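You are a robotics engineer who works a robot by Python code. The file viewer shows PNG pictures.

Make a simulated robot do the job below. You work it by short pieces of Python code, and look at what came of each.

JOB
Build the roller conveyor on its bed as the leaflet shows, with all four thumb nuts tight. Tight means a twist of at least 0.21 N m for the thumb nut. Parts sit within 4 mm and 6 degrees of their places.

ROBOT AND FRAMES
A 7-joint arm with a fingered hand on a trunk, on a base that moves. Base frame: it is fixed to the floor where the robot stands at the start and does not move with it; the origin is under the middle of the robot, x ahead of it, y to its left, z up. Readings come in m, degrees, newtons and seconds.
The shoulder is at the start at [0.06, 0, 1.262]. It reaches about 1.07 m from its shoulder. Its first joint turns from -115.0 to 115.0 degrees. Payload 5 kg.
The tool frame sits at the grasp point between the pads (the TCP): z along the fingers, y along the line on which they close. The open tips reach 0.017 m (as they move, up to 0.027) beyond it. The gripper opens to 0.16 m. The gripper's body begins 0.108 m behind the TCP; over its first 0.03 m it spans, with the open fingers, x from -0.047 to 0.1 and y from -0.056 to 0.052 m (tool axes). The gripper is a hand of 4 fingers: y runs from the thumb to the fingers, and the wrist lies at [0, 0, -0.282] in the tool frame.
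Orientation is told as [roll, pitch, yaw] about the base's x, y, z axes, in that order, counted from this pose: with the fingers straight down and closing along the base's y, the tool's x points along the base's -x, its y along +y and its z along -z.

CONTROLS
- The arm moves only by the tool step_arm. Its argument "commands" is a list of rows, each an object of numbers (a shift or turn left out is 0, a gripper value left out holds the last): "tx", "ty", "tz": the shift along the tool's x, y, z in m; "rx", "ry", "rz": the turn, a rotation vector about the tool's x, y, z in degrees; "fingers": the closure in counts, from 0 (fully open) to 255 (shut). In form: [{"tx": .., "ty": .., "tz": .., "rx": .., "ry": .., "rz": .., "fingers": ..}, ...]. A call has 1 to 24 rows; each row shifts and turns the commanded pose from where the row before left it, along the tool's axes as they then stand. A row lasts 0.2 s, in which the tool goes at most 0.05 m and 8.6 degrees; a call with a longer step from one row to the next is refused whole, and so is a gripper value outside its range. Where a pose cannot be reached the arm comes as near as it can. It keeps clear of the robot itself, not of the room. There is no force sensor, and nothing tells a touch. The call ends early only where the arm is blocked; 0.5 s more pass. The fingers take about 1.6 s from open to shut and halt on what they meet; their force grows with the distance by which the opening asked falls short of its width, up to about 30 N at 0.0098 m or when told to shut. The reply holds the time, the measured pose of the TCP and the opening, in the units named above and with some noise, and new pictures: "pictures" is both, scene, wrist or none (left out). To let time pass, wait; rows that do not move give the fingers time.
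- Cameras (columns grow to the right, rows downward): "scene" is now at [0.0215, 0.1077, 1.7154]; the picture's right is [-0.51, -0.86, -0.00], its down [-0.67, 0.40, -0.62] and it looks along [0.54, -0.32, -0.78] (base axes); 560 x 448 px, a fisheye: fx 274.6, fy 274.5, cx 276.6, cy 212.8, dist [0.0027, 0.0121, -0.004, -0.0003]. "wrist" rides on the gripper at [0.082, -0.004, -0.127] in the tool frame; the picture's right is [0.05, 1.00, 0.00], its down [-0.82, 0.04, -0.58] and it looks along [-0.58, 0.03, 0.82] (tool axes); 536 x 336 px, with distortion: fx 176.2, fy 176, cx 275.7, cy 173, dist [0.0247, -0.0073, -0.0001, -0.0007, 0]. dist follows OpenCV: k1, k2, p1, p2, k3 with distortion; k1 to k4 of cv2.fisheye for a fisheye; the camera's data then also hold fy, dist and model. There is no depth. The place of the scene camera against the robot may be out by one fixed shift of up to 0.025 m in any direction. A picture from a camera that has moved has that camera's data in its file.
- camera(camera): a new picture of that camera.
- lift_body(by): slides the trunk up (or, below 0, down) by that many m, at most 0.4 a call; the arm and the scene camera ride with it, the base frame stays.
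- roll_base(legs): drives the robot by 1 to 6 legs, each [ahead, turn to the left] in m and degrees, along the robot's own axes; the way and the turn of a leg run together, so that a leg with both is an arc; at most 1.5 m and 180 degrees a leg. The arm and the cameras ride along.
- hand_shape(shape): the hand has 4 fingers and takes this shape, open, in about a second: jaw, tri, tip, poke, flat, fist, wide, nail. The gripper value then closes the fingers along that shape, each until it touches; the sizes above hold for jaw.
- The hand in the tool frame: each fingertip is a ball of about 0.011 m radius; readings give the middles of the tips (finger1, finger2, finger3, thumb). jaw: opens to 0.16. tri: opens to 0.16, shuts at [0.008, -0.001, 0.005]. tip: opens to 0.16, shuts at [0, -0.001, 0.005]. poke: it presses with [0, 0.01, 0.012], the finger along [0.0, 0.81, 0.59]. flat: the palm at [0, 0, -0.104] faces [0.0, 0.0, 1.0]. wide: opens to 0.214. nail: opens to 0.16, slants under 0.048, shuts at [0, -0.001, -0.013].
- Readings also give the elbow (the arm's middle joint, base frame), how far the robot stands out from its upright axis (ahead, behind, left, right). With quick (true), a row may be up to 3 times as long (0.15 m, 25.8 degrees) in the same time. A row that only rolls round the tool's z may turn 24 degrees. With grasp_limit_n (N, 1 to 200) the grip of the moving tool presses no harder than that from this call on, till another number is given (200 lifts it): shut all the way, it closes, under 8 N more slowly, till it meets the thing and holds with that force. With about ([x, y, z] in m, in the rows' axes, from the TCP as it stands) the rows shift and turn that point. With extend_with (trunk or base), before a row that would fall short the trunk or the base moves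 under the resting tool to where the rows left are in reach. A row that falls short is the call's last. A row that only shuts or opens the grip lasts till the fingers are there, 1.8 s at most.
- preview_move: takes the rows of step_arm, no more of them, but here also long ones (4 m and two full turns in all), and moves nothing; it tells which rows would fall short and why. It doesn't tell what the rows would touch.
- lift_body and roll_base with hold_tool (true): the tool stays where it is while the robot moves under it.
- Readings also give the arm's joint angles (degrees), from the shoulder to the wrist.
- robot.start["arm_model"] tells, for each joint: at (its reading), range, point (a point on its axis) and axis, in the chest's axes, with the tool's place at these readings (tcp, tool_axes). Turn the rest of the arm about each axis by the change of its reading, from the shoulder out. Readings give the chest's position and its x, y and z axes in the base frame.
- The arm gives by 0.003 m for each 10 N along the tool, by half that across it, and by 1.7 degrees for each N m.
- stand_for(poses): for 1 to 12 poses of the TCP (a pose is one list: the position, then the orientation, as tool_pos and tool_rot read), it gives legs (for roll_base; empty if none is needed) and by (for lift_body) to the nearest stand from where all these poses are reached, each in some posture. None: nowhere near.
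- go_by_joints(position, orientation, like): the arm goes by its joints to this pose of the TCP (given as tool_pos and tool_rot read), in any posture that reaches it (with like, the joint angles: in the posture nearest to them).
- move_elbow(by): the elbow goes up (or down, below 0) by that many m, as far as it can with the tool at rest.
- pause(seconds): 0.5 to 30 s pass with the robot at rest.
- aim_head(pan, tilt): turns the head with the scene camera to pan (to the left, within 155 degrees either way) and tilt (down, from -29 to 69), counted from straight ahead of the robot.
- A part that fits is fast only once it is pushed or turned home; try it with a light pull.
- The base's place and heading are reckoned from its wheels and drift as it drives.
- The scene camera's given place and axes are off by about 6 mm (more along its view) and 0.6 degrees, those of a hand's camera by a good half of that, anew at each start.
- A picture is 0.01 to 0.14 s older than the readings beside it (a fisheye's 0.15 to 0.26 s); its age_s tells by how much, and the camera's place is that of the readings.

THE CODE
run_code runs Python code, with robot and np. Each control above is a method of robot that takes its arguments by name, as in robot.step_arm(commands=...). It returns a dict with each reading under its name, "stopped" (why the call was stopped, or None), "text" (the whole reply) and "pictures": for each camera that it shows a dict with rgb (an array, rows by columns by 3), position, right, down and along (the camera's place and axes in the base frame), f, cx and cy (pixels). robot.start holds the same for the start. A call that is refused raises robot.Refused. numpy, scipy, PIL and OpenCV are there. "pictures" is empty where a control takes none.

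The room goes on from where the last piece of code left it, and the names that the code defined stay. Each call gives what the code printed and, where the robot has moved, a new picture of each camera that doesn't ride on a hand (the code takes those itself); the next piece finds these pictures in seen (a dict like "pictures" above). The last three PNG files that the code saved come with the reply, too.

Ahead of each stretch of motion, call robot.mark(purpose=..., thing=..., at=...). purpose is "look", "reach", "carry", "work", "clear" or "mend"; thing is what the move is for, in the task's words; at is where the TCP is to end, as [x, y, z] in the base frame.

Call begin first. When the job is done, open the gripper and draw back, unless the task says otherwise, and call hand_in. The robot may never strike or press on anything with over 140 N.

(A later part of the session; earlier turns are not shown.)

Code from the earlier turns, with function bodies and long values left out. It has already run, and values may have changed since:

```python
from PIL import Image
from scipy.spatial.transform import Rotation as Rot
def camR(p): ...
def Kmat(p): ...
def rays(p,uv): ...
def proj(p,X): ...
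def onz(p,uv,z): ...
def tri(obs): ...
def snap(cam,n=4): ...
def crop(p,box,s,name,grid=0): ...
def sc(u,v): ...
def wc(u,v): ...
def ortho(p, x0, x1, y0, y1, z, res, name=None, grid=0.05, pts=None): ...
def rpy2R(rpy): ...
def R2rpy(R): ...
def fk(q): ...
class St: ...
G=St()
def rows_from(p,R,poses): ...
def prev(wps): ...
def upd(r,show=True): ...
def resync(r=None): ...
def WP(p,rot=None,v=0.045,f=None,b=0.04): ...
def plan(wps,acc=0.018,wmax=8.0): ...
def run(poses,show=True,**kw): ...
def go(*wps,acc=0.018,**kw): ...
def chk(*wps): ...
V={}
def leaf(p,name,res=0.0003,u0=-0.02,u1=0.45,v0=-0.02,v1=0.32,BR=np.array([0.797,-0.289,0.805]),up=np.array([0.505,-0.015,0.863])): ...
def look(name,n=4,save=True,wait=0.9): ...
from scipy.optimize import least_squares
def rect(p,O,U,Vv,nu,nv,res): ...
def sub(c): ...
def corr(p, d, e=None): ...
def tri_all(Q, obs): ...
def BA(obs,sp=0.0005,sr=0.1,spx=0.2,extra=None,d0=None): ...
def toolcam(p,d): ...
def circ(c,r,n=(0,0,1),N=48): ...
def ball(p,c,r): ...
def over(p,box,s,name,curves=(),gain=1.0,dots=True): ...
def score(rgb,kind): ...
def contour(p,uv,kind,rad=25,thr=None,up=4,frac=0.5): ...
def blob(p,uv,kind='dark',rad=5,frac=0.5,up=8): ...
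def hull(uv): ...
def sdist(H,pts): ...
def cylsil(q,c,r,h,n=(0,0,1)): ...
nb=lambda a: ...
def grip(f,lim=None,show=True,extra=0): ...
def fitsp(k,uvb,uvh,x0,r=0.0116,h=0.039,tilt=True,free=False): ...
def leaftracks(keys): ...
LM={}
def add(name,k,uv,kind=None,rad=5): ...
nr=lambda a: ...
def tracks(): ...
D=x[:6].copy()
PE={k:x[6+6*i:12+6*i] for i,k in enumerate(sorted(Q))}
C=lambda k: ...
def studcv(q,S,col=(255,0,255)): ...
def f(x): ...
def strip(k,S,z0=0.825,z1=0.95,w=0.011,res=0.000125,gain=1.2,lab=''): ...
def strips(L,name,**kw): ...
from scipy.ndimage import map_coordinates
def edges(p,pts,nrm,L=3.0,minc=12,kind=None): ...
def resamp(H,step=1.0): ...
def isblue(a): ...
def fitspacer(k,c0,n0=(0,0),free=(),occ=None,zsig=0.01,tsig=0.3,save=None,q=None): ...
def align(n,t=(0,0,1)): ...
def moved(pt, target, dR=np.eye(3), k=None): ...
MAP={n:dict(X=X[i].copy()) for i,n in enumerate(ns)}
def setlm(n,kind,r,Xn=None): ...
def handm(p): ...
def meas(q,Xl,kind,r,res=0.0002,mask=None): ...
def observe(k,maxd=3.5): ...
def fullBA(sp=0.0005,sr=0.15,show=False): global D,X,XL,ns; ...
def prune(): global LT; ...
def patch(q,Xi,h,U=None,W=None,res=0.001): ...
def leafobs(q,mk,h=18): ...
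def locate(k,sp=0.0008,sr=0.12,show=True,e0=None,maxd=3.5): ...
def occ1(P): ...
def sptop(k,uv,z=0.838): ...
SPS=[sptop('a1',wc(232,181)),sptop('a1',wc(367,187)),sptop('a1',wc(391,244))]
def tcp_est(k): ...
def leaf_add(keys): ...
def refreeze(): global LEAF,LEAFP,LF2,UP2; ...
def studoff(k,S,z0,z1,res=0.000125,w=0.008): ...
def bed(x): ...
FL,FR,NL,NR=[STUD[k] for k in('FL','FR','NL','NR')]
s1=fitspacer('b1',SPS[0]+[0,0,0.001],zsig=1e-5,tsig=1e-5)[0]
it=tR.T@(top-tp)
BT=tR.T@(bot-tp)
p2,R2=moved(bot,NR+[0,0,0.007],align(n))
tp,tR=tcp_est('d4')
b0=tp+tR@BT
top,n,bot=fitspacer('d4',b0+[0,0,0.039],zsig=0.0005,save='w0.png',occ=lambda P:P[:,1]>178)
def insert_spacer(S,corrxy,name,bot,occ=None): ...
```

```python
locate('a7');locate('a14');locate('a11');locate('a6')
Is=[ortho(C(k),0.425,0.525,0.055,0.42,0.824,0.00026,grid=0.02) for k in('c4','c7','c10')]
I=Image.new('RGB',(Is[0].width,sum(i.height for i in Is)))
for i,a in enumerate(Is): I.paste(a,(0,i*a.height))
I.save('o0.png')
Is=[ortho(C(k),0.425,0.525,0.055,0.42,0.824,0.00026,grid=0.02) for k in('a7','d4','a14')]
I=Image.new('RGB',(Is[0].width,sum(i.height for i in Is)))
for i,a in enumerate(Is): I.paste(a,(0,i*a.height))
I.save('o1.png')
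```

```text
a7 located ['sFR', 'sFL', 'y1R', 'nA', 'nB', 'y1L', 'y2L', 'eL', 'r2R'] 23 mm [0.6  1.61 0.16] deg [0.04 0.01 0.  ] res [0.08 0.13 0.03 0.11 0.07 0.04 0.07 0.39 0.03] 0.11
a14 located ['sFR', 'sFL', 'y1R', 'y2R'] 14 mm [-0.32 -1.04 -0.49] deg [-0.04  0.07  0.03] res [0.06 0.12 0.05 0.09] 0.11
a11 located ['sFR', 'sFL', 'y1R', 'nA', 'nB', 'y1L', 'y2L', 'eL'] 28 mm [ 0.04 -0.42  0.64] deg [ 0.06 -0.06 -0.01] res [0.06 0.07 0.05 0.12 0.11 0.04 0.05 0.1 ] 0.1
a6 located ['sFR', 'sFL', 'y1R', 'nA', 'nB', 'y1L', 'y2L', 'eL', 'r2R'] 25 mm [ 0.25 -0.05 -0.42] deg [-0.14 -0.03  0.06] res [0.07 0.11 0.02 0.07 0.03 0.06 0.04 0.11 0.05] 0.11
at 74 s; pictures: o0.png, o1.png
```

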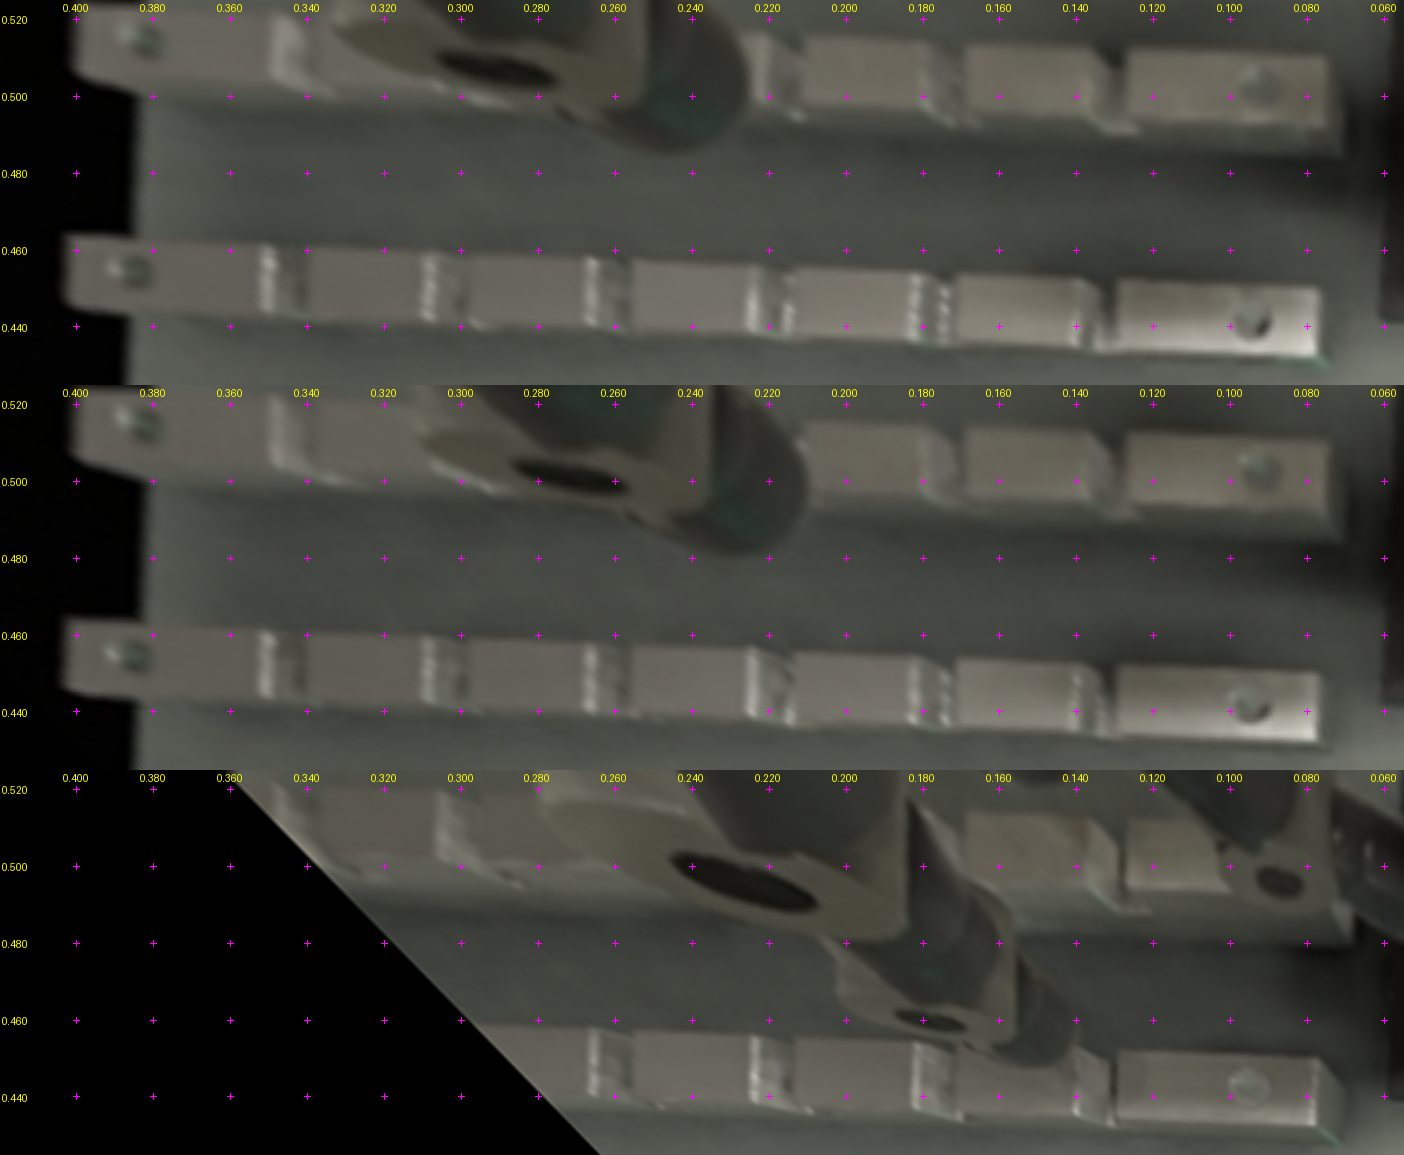

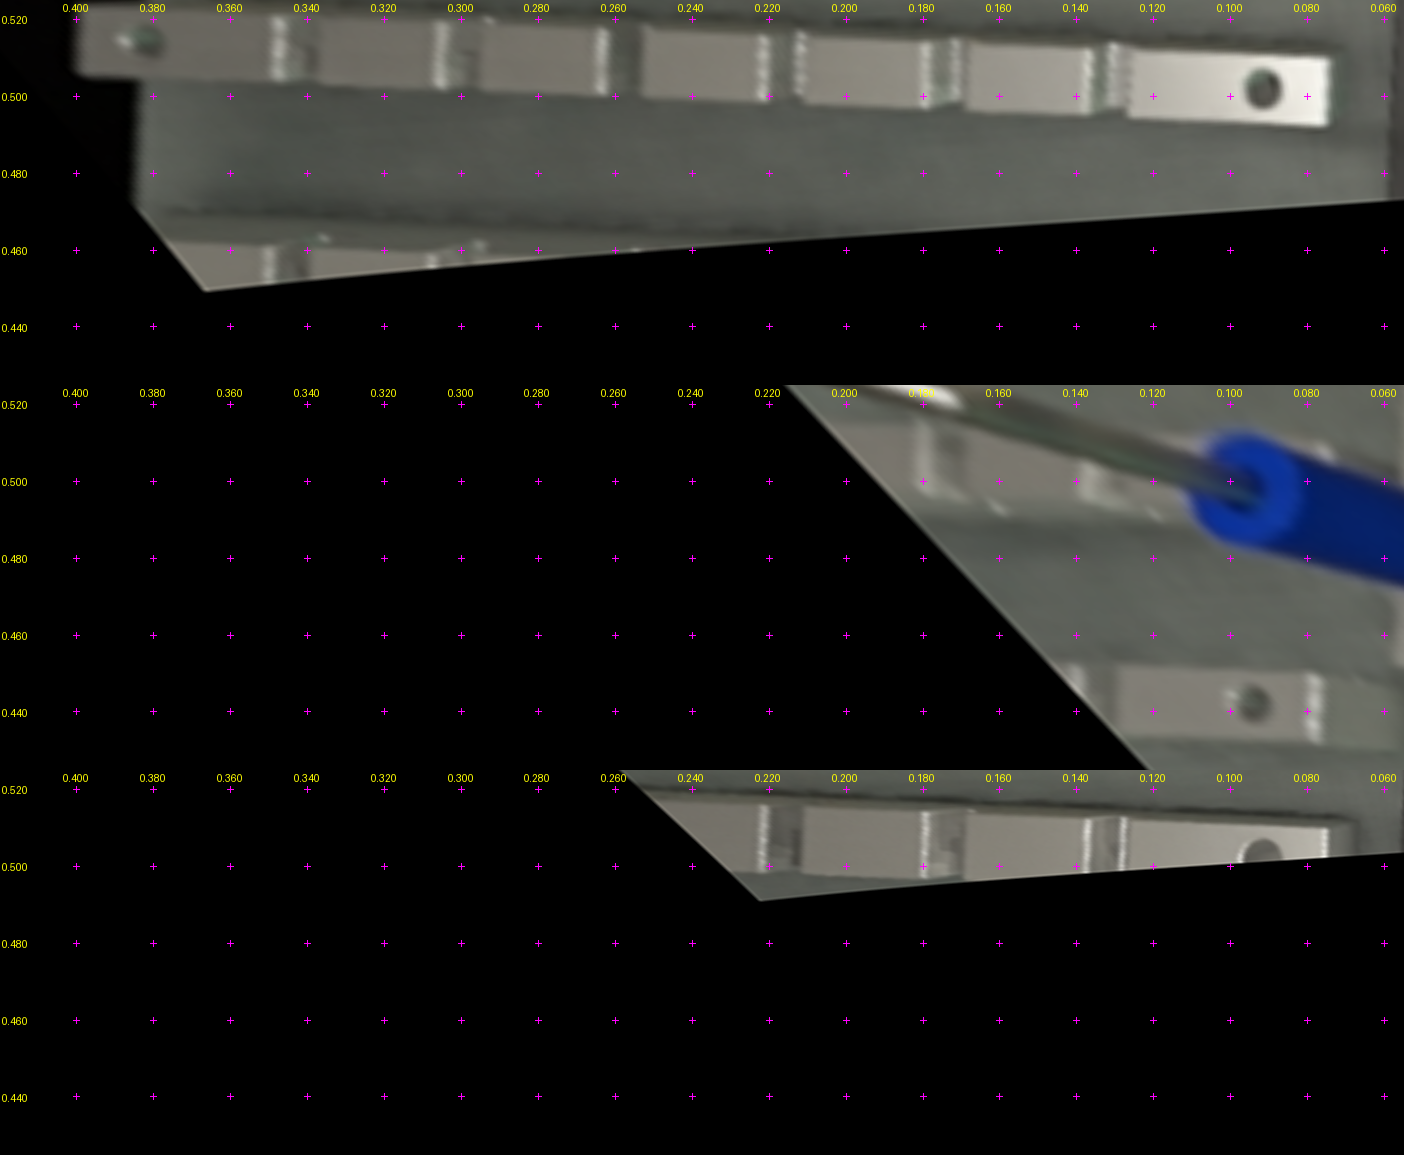

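```python
def onx(q,uv,x):
    d=rays(q,uv); t=(x-q['position'][0])/d[:,0]; return q['position']+d*t[:,None]
t=toolcam(V['a5'],D)
f6=lambda u,v:(170+(u+.5)/6-.5,80+(v+.5)/6-.5)
print('thumb hub',onx(t,[f6(355,490),f6(248,505),f6(465,495)],0.0115),'tip',V['a5']['tips'][3])
print('thumb hub2',onx(t,[f6(30,660),f6(188,650)],0.014))
print('f1 hub',onx(t,[f6(950,273),f6(853,275),f6(1048,290)],0.0405),'tip',V['a5']['tips'][0])
print('f1 hub2',onx(t,[f6(1280,440),f6(1122,420)],0.043))
f6=lambda u,v:(190+(u+.5)/6-.5,90+(v+.5)/6-.5)
print('open 0.06: thumb hub',onx(t,[f6(62,433),f6(178,430)],0.0115),'f1',onx(t,[f6(1065,235),f6(962,228),f6(1170,258)],0.0405),V['a4']['tips'])
over(V['b3'],(100,120,420,300),4,'w0.png',gain=1.5)
Is=[ortho(C(k),0.54,0.72,0.055,0.42,0.8125,0.00026,grid=0.02) for k in('a6','a11')]
I=Image.new('RGB',(Is[0].width,sum(i.height for i in Is)))
for i,a in enumerate(Is): I.paste(a,(0,i*a.height))
I.save('o0.png')
```

```text
thumb hub [[ 0.0115 -0.0341 -0.0121]
 [ 0.0115 -0.046  -0.0166]
 [ 0.0115 -0.0204 -0.0121]] tip [ 0.0003 -0.0236  0.0041]
thumb hub2 [[ 0.014  -0.0564 -0.0487]
 [ 0.014  -0.0425 -0.0465]]
f1 hub [[ 0.0405  0.0365 -0.0048]
 [ 0.0405  0.0247 -0.0071]
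 [ 0.0405  0.0468 -0.0089]] tip [0.0297 0.012  0.006 ]
f1 hub2 [[ 0.043   0.0528 -0.0482]
 [ 0.043   0.0405 -0.0458]]
open 0.06: thumb hub [[ 0.0115 -0.0545 -0.0145]
 [ 0.0115 -0.041  -0.0127]] f1 [[ 0.0405  0.0628 -0.0085]
 [ 0.0405  0.0511 -0.0078]
 [ 0.0405  0.072  -0.0142]] [[ 0.0294  0.0391  0.0059]
 [-0.0006  0.0401  0.0063]
 [-0.0299  0.124  -0.0137]
 [-0.0003 -0.043   0.0044]]
at 74 s; pictures: w0.png, o0.png
```

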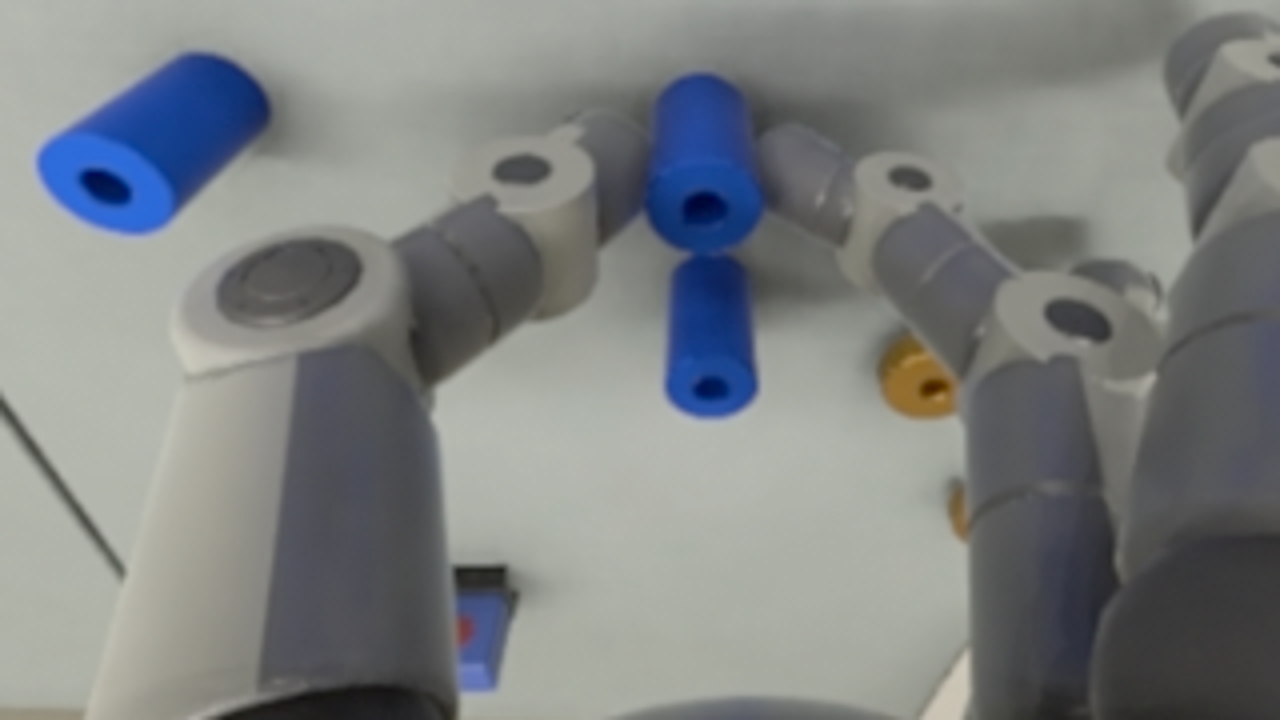

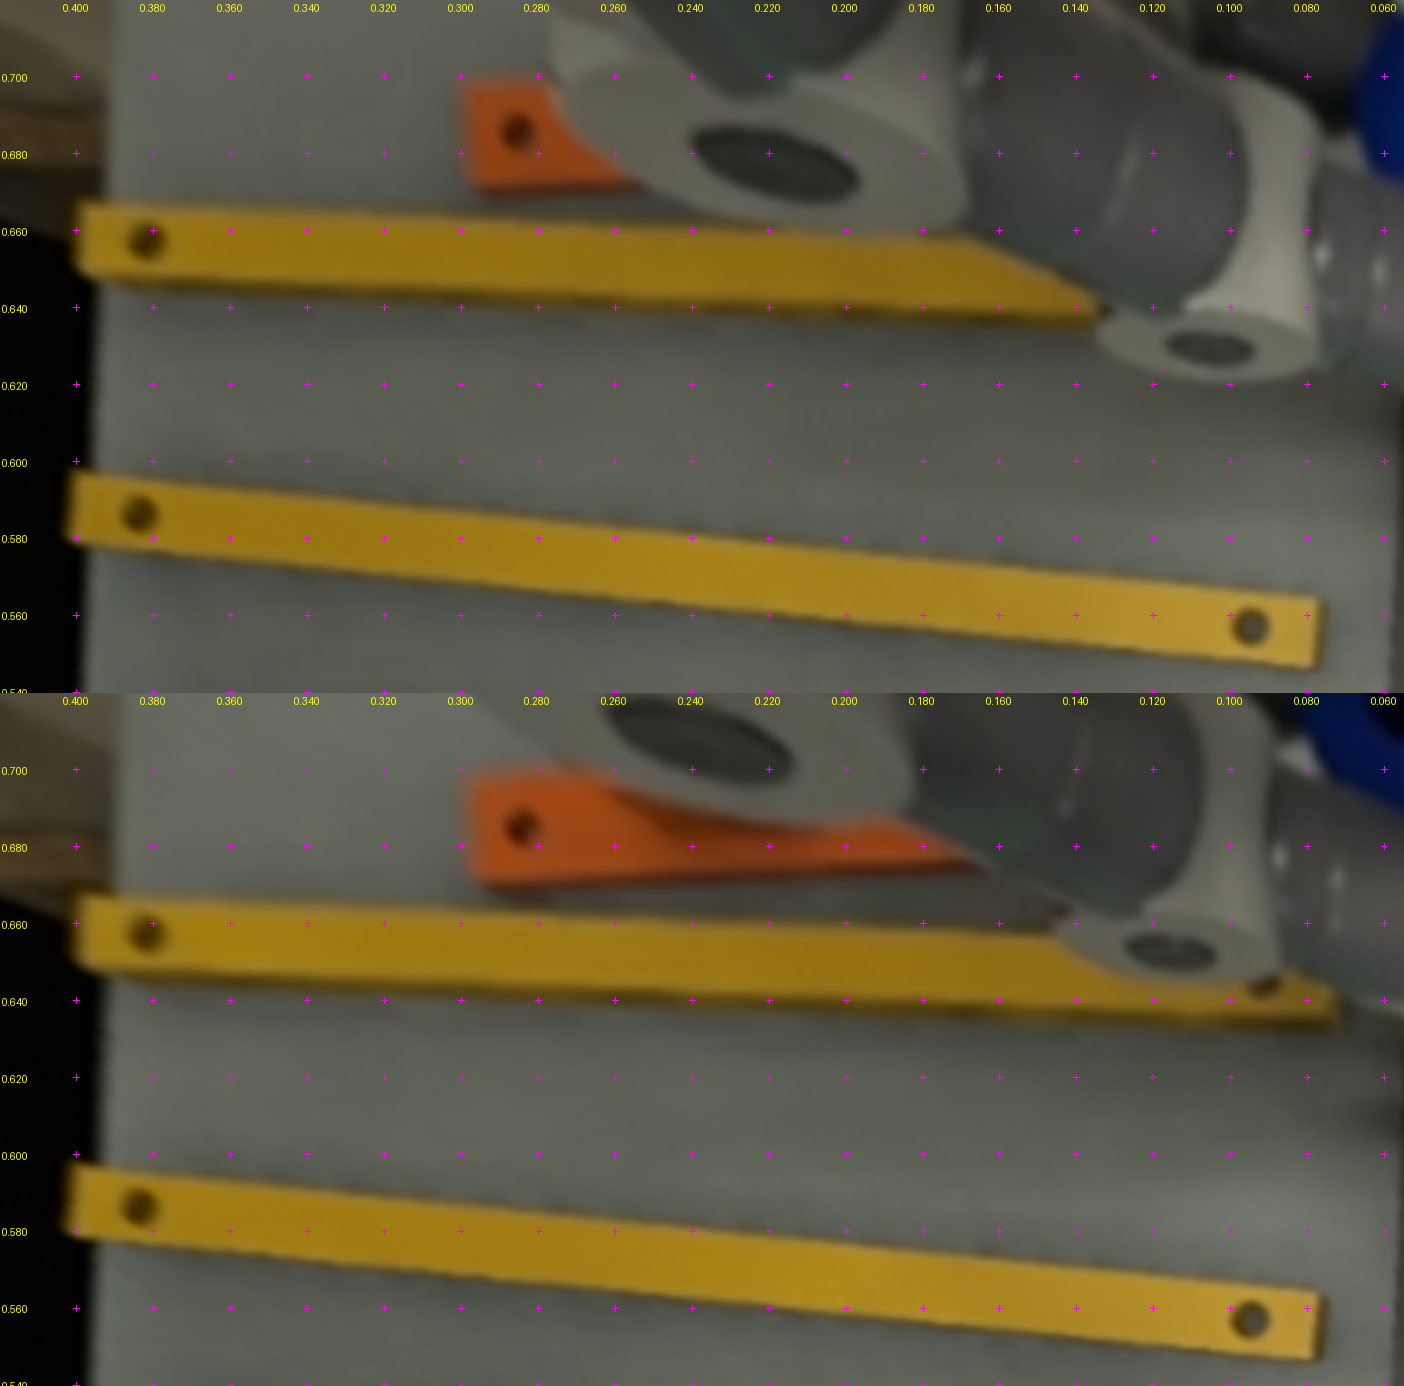

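```python
def stack(Is,name,horiz=False):
    if horiz:
        I=Image.new('RGB',(sum(i.width for i in Is),max(i.height for i in Is)));u=0
        for a in Is: I.paste(a,(u,0));u+=a.width
    else:
        I=Image.new('RGB',(max(i.width for i in Is),sum(i.height for i in Is)));u=0
        for a in Is: I.paste(a,(0,u));u+=a.height
    I.save(name)
for a,b in [((364,207),(428,168)),((254,196),(357,161)),((145,187),(289,153)),((28,177),(213,145))]:
    print(tri([(C('d6'),wc(*a)),(C('d4'),wc(*b))]))
for a,b in [((735,146),(450,102)),((634,135),(389,94)),((535,123),(329,87)),((428,110),(266,80)),((320,97),(203,73)),((204,83),(137,66))]:
    print(tri([(C('b1'),wc(*a)),(C('a1'),wc(*b))]))
```

```text
(array([ 0.4329, -0.3457,  0.8189]), [0.0003024014072982778, 0.000302401407298545])
(array([ 0.4316, -0.3949,  0.8163]), [0.00040688896616532087, 0.0004068889661653555])
(array([ 0.4292, -0.4373,  0.8199]), [8.383870964493025e-05, 8.383870964488319e-05])
(array([ 0.4276, -0.4862,  0.8186]), [1.5722193668155223e-05, 1.5722193668183798e-05])
(array([ 0.5637, -0.3515,  0.823 ]), [0.00038037495963798876, 0.0003803749596380611])
(array([ 0.5615, -0.3984,  0.8225]), [0.0005983179835098679, 0.0005983179835097563])
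(array([ 0.5594, -0.4432,  0.8229]), [0.00044322367976700416, 0.00044322367976697976])
(array([ 0.5576, -0.4901,  0.8221]), [0.00021122537456862942, 0.0002112253745689337])
(array([ 0.5558, -0.5353,  0.8223]), [0.0002425654565319221, 0.00024256545653213553])
(array([ 0.5539, -0.582 ,  0.8223]), [0.0003418827349258634, 0.00034188273492583444])
at 74 s; pictures: none, as the robot has not moved
```

```python
robot.mark(purpose='clear',thing='spacer',at=[0.47,-0.26,0.98])
r=upd(robot.hand_shape(shape='jaw'),False); G.f=0
p=look('d7',3,save=False,wait=0.3); locate('d7')
RC=np.array([0.5082,0.2373,0.824])
robot.mark(purpose='reach',thing='notched rail',at=[RC[0],RC[1],0.821])
W=[WP([0.472,-0.259,0.985],[0,0,0],b=0.02),WP([RC[0],RC[1]-0.03,0.985],[0,0,-92.4],f=200,b=0.05),WP([RC[0],RC[1],0.87])]
chk(*W); go(*W)
p=look('e1',6,wait=0.5); locate('e1',sp=0.003,sr=0.3,maxd=7)
```

```text
d7 located ['sFR', 'sNR', 'nB', 'sNL'] 0 mm [-0.19 -0.4  -1.08] deg [-0.09 -0.05  0.  ] res [0.35 0.18 0.02 0.07] 0.12
19 rows: every row is in reach
fingertips at the last pose, as now bent (base frame): [[0.6, 0.263, 0.863], [0.596, 0.233, 0.862], [0.597, 0.203, 0.863], [0.419, 0.241, 0.863]]
t 79.9 pos [0.5087, 0.2363, 0.8699] rot [-0.2, -0.1, -92.2] open 0.0345 stop None
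  q [-34.6, 44.3, 5.3, 117.5, -16.8, 21.8, 45.8] base [0.0943, -0.0506, -0.1] chest [0.0942, -0.0533, 1.2615]
  tips [[0.0302, 0.0282, 0.0061], [-0.0002, 0.0284, 0.007], [-0.0298, 0.0281, 0.0066], [0.0006, -0.0301, 0.0037]]
  rows 19 meas-cmd mm [ 0.5 -1.  -0.1] deg [-0.09  0.2   0.2 ]
e1 located ['y1R', 'eL', 'r2R'] 0 mm [-2.98  0.68 -1.56] deg [-0.12  0.2   0.17] res [0.04 0.02 0.03] 0.03
at 80 s; pictures: scene, w_e1.png
```

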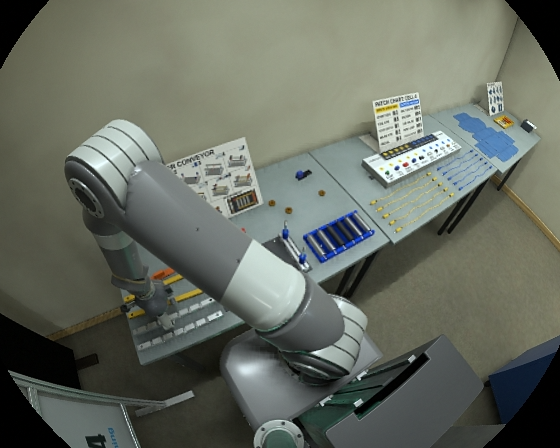

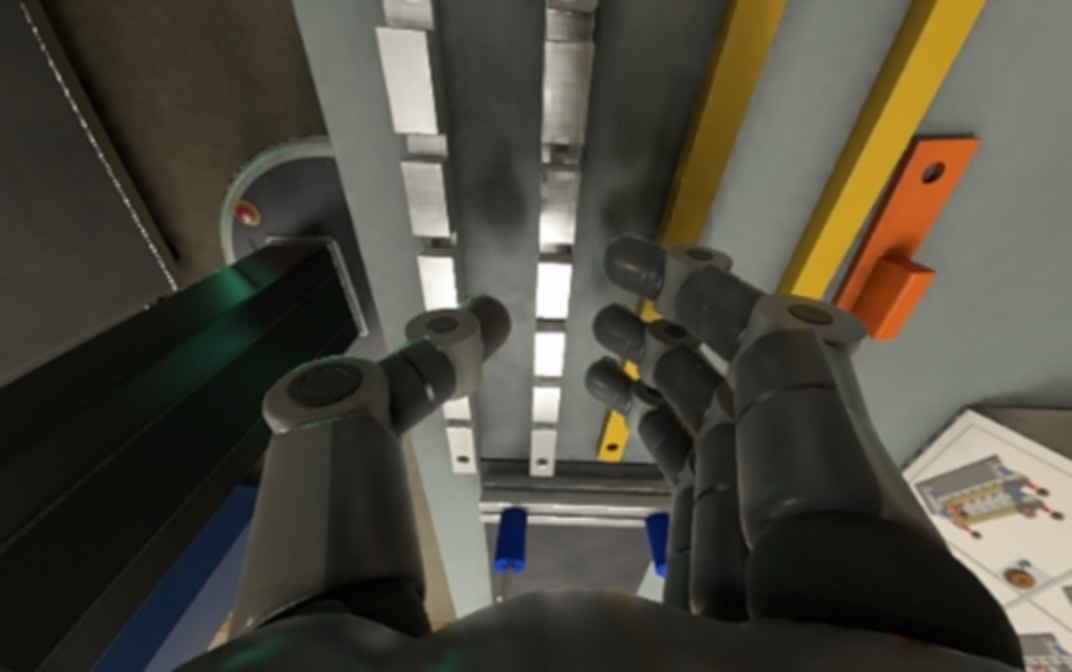

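```python
def seg(a,b,step=0.003,m=0.001):
    a=np.array(a,float);b=np.array(b,float);L=np.linalg.norm(b-a);t=(b-a)/L;n=max(2,int((L-2*m)/step)+1)
    s=np.linspace(m,L-m,n)[:,None]; return np.c_[a+s*t,np.tile(t,(n,1))]
def ring(c,r,N=16):
    t=np.linspace(0,2*np.pi,N,endpoint=False); return np.c_[c[0]+r*np.cos(t),c[1]+r*np.sin(t),np.full(N,c[2]),-np.sin(t),np.cos(t),np.zeros(N)]
HL=0.14525
def railmodel(w=0.009,g=0.0055):
    ed=[-0.163]+[c+s*g for c in(-0.105,-0.063,-0.021,0.021,0.063,0.105) for s in(-1,1)]+[0.163]; M=[]
    for a,b in zip(ed[::2],ed[1::2]):
        M+=[seg((a,w,0),(b,w,0),m=0.003),seg((a,-w,0),(b,-w,0),m=0.003),seg((a,-w,0),(a,w,0),m=0.003),seg((b,-w,0),(b,w,0),m=0.003)]
    return np.concatenate(M+[ring((HL,0,0),0.005),ring((-HL,0,0),0.005)])
RAIL=railmodel()
def gradsearch(p,P,N,L,ming=2.5):
    t=np.arange(-L-1,L+1.01,0.125); Q=P[:,None,:]+t[None,:,None]*N[:,None,:]; img=p['rgb'].astype(np.float32)
    pr=np.stack([map_coordinates(img[...,c],[Q[...,1],Q[...,0]],order=3,mode='nearest') for c in range(3)],-1)
    g=np.linalg.norm(pr[:,8:]-pr[:,:-8],axis=2)/np.sqrt(3); t=t[4:-4]
    gw=g*np.exp(-0.5*(t/L)**2); loc=np.zeros_like(g,bool); loc[:,1:-1]=(g[:,1:-1]>=g[:,:-2])&(g[:,1:-1]>=g[:,2:])
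    j=np.where(loc,gw,-1).argmax(1); i=np.arange(len(P)); ok=loc[i,j]&(g[i,j]>ming)&(abs(t[j])<=L)
    return P+t[j][:,None]*N,ok,g[i,j]
def pose_of(x,c0,R0_): return c0+x[:3],Rot.from_rotvec(x[3:6]).as_matrix()@R0_
def fitmodel(ks,M,c0,R0_,sig=(0.003,0.003,0.003,1,1,2),Ls=(3,2,1.5,1.2),save=None,box=None,s=3,usemask=True,cams=None,show=True,gain=1.2):
    ks=[ks] if isinstance(ks,str) else ks; sig=np.r_[sig[:3],np.radians(sig[3:])]; x=np.zeros(6); c0=np.array(c0,float)
    qs={k:(cams[k] if cams else C(k)) for k in ks}; mk={k:(handm(V[k]) if usemask is True else usemask if usemask is not False else np.zeros((336,536),np.uint8)) for k in ks}
    for L in Ls:
        c,R=pose_of(x,c0,R0_); dat=[]
        for k in ks:
            q=qs[k]; X3=c+M[:,:3]@R.T; P=proj(q,X3); T=proj(q,X3+1e-4*M[:,3:]@R.T)-P; T/=np.linalg.norm(T,axis=1)[:,None]; N=np.c_[T[:,1],-T[:,0]]
            H,Wd=q['rgb'].shape[:2]
            vis=(P[:,0]>3)&(P[:,0]<Wd-4)&(P[:,1]>3)&(P[:,1]<H-4)&(((X3-q['position'])@camR(q))[:,2]>0.03); ii=np.where(vis)[0]
            if H==336: ii=ii[mk[k][P[ii,1].astype(int),P[ii,0].astype(int)]==0]
            E,ok,g=gradsearch(q,P[ii],N[ii],L); dat.append((q,M[ii[ok],:3],E[ok],N[ii[ok]],np.minimum(1,g[ok]/15)))
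        def f(x):
            c,R=pose_of(x,c0,R0_)
            r=np.concatenate([((proj(q,c+m@R.T)-E)*N).sum(1)*w/0.5 for q,m,E,N,w in dat]); r=r/np.sqrt(np.sqrt(1+(r/0.7)**2))
            return np.r_[r,x/sig]
        sol=least_squares(f,x,x_scale=0.001); x=sol.x
    c,R=pose_of(x,c0,R0_); sd=np.sqrt(np.diag(np.linalg.inv(sol.jac.T@sol.jac)))
    if show: print(ks,'c',c,'dmm',np.round(x[:3]*1e3,2),'ddeg',np.round(np.degrees(x[3:]),2),'sd',np.round(sd[:3]*1e3,2),np.round(np.degrees(sd[3:]),2),'n',len(sol.fun)-6,'med px',round(np.median(abs(sol.fun[:-6]))*0.5,2))
    if save:
        q,m,E,N,w=dat[0]; P=proj(q,c+M[:,:3]@R.T)
        if box is None:
            Pm=proj(q,c+m@R.T); box=(max(0,int(Pm[:,0].min())-40),max(0,int(Pm[:,1].min())-15),min(536,int(Pm[:,0].max())+40),min(336,int(Pm[:,1].max())+30))
        over(q,box,s,save,[(P,(255,0,0)),(E,(0,255,0))],gain=gain)
    return c,R
def Rz(d): return Rot.from_euler('z',d,degrees=True).as_matrix()
MAP['r2R']['X']=np.array([0.502,0.0915,0.824])
c,R=fitmodel('e1',RAIL,RC,Rz(87.58),sig=(0.003,0.003,0.0005,0.05,0.05,1),save='w0.png',s=5)
tp,tR=tcp_est('e1'); print(tp,tR.T@(c-tp),np.degrees(Rot.from_matrix(R@(tR@np.diag([1,-1,-1])).T).as_rotvec()))
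```

```text
['e1'] c [0.5079 0.2368 0.8243] dmm [-0.29 -0.47  0.33] ddeg [-0.02  0.    0.05] sd [0.07 0.13 0.25] [0.05 0.05 0.04] n 184 med px 0.24
[0.5056 0.2386 0.8687] [-0.0015  0.0026  0.0444] [ 0.237  -0.3377 -0.2549]
at 80 s; pictures: w0.png
```

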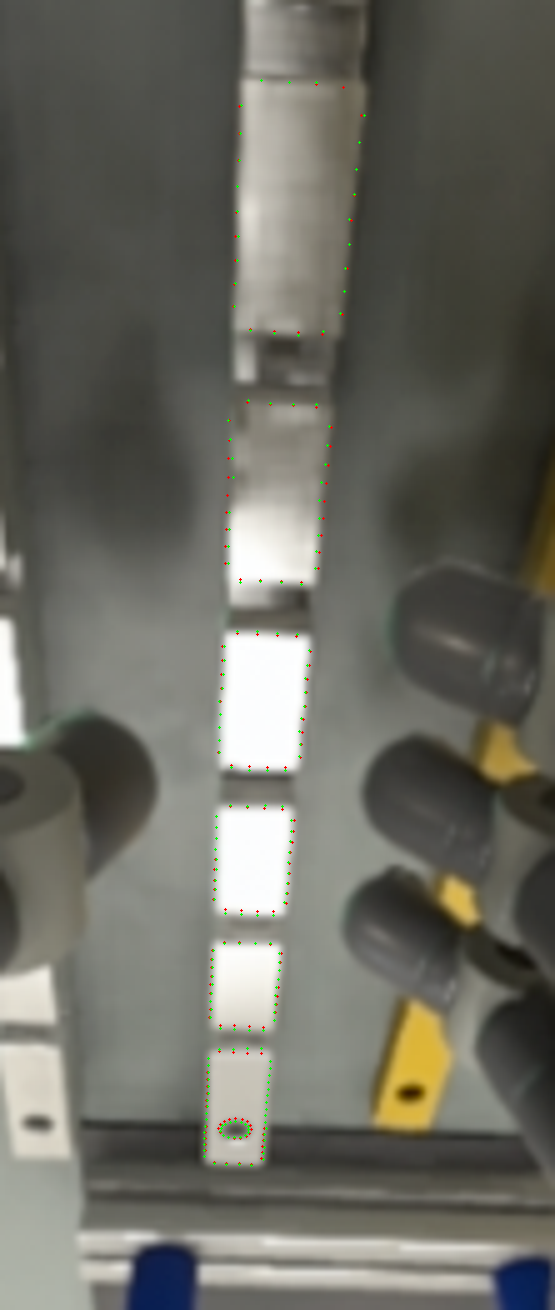

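```python
go(WP(G.p+tR@np.array([-0.003,0.0015,0.0474]),Rz(-0.25)@G.R,v=0.018))
grip(255,20); r=upd(robot.pause(seconds=1.0))
p=look('e2',4,wait=0.3); locate('e2',sp=0.002,sr=0.2,maxd=7,e0=PE['e1'])
c,R=fitmodel('e2',RAIL,c,R,sig=(0.003,0.003,0.001,3,0.3,1),save='w0.png',s=4)
tp,tR=tcp_est('e2'); print(tp,tR.T@(c-tp),np.degrees(Rot.from_matrix(R@(tR@np.diag([1,-1,-1])).T).as_rotvec()))
```

```text
t 81.2 pos [0.5106, 0.2328, 0.8202] rot [-0.3, -0.1, -92.8] open 0.0345 stop None
  q [-35.5, 51.1, 3.8, 115.1, -15.8, 16.8, 47.6] base [0.0943, -0.0506, -0.1] chest [0.0944, -0.0532, 1.2615]
  tips [[0.0302, 0.0282, 0.0061], [-0.0002, 0.0284, 0.007], [-0.0298, 0.0281, 0.0066], [0.0006, -0.0301, 0.0037]]
  rows 4 meas-cmd mm [ 1.3 -1.2 -2.4] deg [-0.09  0.3  -0.15]
t 82.5 pos [0.5108, 0.2329, 0.8204] rot [-0.3, -0.1, -92.8] open 0.0134 stop None
  q [-35.5, 51.1, 3.7, 115.1, -15.8, 16.7, 47.6] base [0.0943, -0.0506, -0.1] chest [0.0944, -0.0532, 1.2615]
  tips [[0.0298, 0.0164, 0.0058], [-0.0003, 0.0165, 0.0064], [-0.0303, 0.0169, 0.006], [0.0, -0.0206, 0.004]]
t 83.5 pos [0.5106, 0.2329, 0.8203] rot [-0.2, -0.2, -92.7] open 0.0135 stop None
  q [-35.6, 51.1, 3.6, 115.1, -15.8, 16.7, 47.6] base [0.0943, -0.0506, -0.1] chest [0.0943, -0.0532, 1.2615]
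  tips [[0.0298, 0.0164, 0.0058], [-0.0003, 0.0165, 0.0064], [-0.0303, 0.0169, 0.006], [-0.0001, -0.0184, 0.0042]]
e2 located ['r2R'] 0 mm [-1.61  0.58 -1.44] deg [-0.12  0.17  0.22] res [0.01] 0.01
['e2'] c [0.5076 0.2371 0.8233] dmm [-0.31  0.31 -1.05] ddeg [-0.35  0.    0.22] sd [0.05 0.18 0.37] [0.14 0.3  0.03] n 150 med px 0.19
[0.5063 0.2355 0.8195] [ 0.0016  0.0012 -0.0038] [ 0.0254 -0.3872  0.3666]
at 83 s; pictures: scene, w_e2.png, w0.png
```

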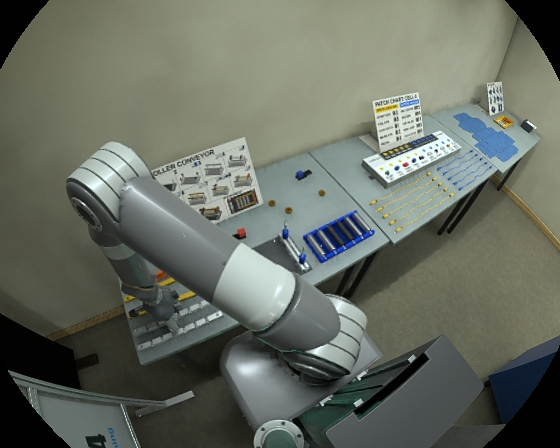

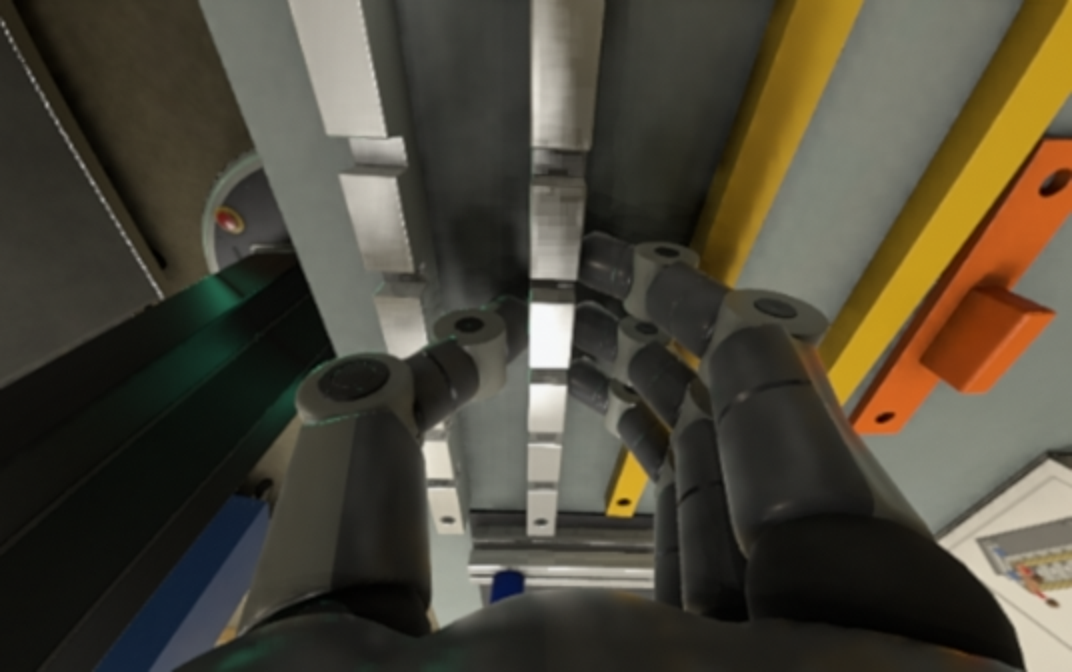

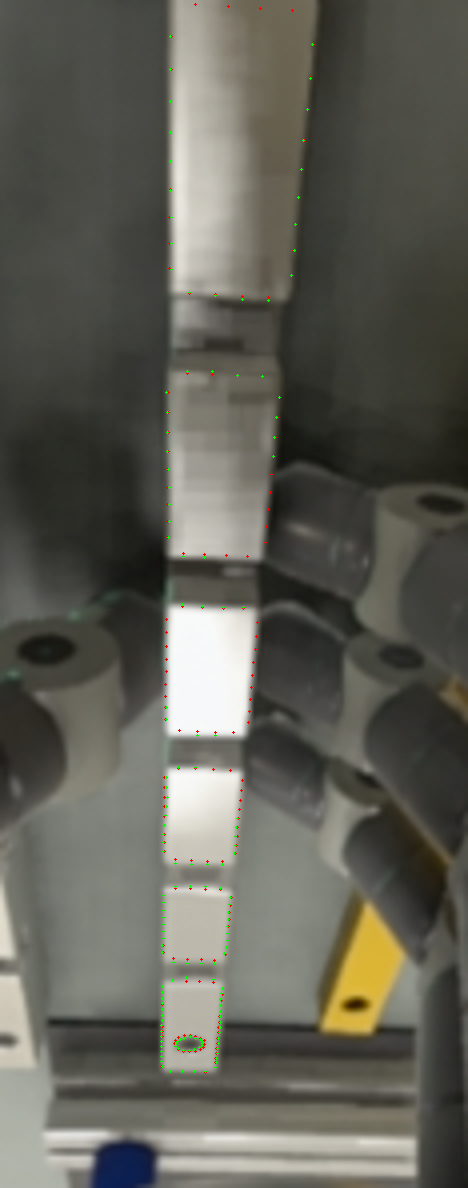

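```python
IN=(tR.T@(c-tp),tR.T@R); c_e2,R_e2=c,R
MAP['r2R']['on']=False
FC=(FL+FR)/2; NC=(NL+NR)/2
robot.mark(purpose='carry',thing='notched rail',at=[FC[0],FC[1],0.893])
go(WP(G.p+[0,0,0.04],v=0.02,b=0.02),WP([G.p[0]+0.02,G.p[1]-0.01,0.985],v=0.04))
p=look('e3',4,wait=0.3); locate('e3',sp=0.002,sr=0.2,maxd=7,e0=PE['e1'])
tp,tR=tcp_est('e3')
c,R=fitmodel('e3',RAIL,tp+tR@IN[0],tR@IN[1],sig=(0.002,0.002,0.003,3,2,2),save='w0.png',s=4)
print(tp,tR.T@(c-tp),np.degrees(Rot.from_matrix(R@(tR@np.diag([1,-1,-1])).T).as_rotvec()))
```

```text
t 85.2 pos [0.5292, 0.2222, 0.9849] rot [0.0, -0.1, -92.7] open 0.0133 stop None
  q [-29.4, 29.8, 8.1, 118.5, -17.2, 37.6, 35.8] base [0.0943, -0.0506, -0.1] chest [0.0943, -0.0532, 1.2615]
  tips [[0.0298, 0.0164, 0.0058], [-0.0003, 0.0165, 0.0064], [-0.0303, 0.0169, 0.006], [-0.0001, -0.0184, 0.0042]]
  rows 7 meas-cmd mm [-0.1 -1.8 -0.1] deg [-0.1   0.   -0.05]
e3 located ['sFR', 'sNR', 'eL'] 2 mm [-2.83  0.77  0.92] deg [-0.04 -0.    0.21] res [0.3  0.06 0.62] 0.19
['e3'] c [0.5275 0.2261 0.9878] dmm [ 0.3  -0.01 -0.53] ddeg [-0.35  0.03 -0.35] sd [0.06 0.16 0.4 ] [0.18 1.55 0.04] n 145 med px 0.19
[0.526  0.2245 0.9846] [ 0.0016  0.0015 -0.0032] [-0.3268 -0.3559  0.0161]
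at 85 s; pictures: scene, w_e3.png, w0.png
```

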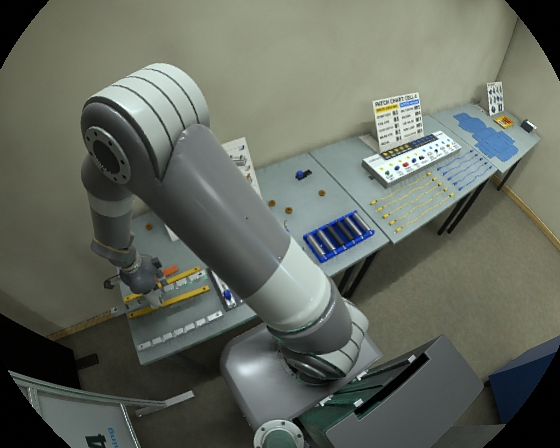

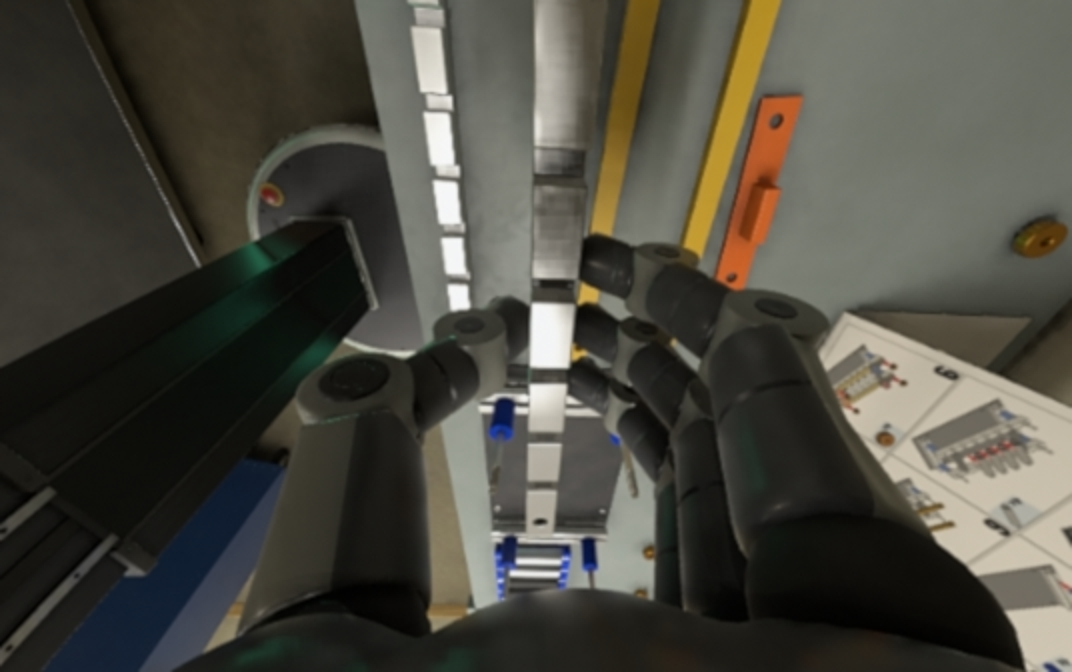

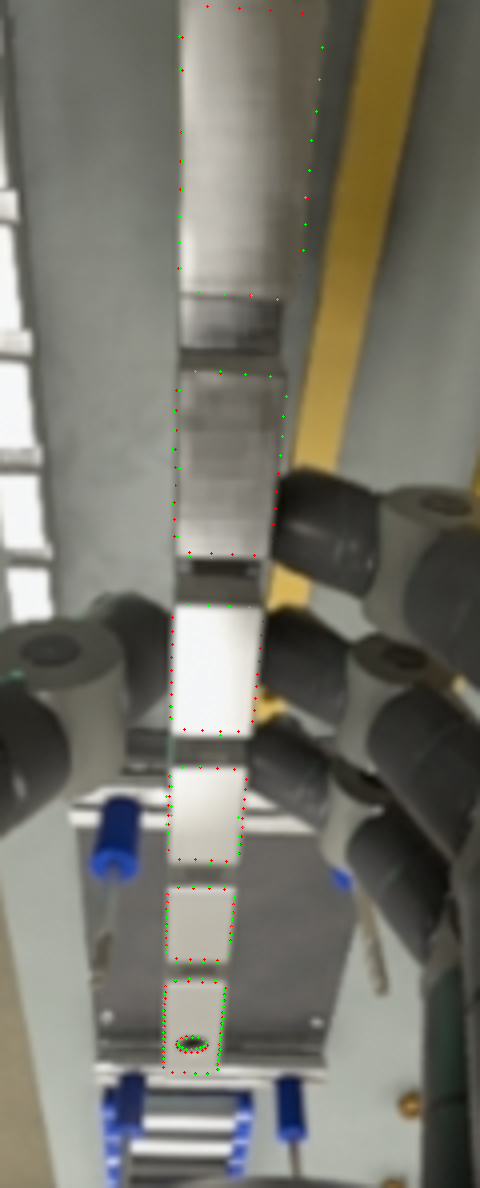

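```python
IN=(tR.T@(c-tp),tR.T@R)
def Rbed(A,B): return Rz(np.degrees(np.arctan2(A[1]-B[1],A[0]-B[0])))
Rt=Rbed(FL,FR); dR=Rot.from_rotvec(Rot.from_matrix(Rt@R.T).as_rotvec()*[1,0,1]).as_matrix()
p2,R2=moved(c,FC+[0,0,0.024+0.009],dR)
go(WP(p2+[0,0,0.022],R2,v=0.04,b=0.015),WP(p2,v=0.01),acc=0.012)
p=look('e4',6,wait=0.4); locate('e4',sp=0.002,sr=0.2,maxd=5,e0=PE['e3'])
im=p['rgb'].copy(); im[handm(p)>0]//=2
over(dict(rgb=im),(0,0,536,336),2,'w0.png',[(l['e4'],(255,0,255)) for l in LM.values() if 'e4' in l]+[(uv,(0,255,0)) for _,uv in leafobs(C('e4'),handm(p))],gain=1.3)
```

```text
t 88.8 pos [0.596, -0.1205, 0.9668] rot [0.0, 0.5, -92.2] open 0.0133 stop None
  q [15.7, 30.4, 7.7, 121.9, -15.7, 32.6, -8.6] base [0.0943, -0.0506, -0.1] chest [0.0945, -0.0538, 1.2612]
  tips [[0.0298, 0.0164, 0.0058], [-0.0003, 0.0165, 0.0064], [-0.0303, 0.0169, 0.006], [-0.0001, -0.0184, 0.0042]]
  rows 14 meas-cmd mm [-0.4 -0.8  1.1] deg [ 0.04 -0.02  0.11]
e4 located [] 18 mm [-2.52 -1.17 -0.6 ] deg [ 0.01 -0.05  0.14] res [] 0.15
at 89 s; pictures: scene, w_e4.png, w0.png
```

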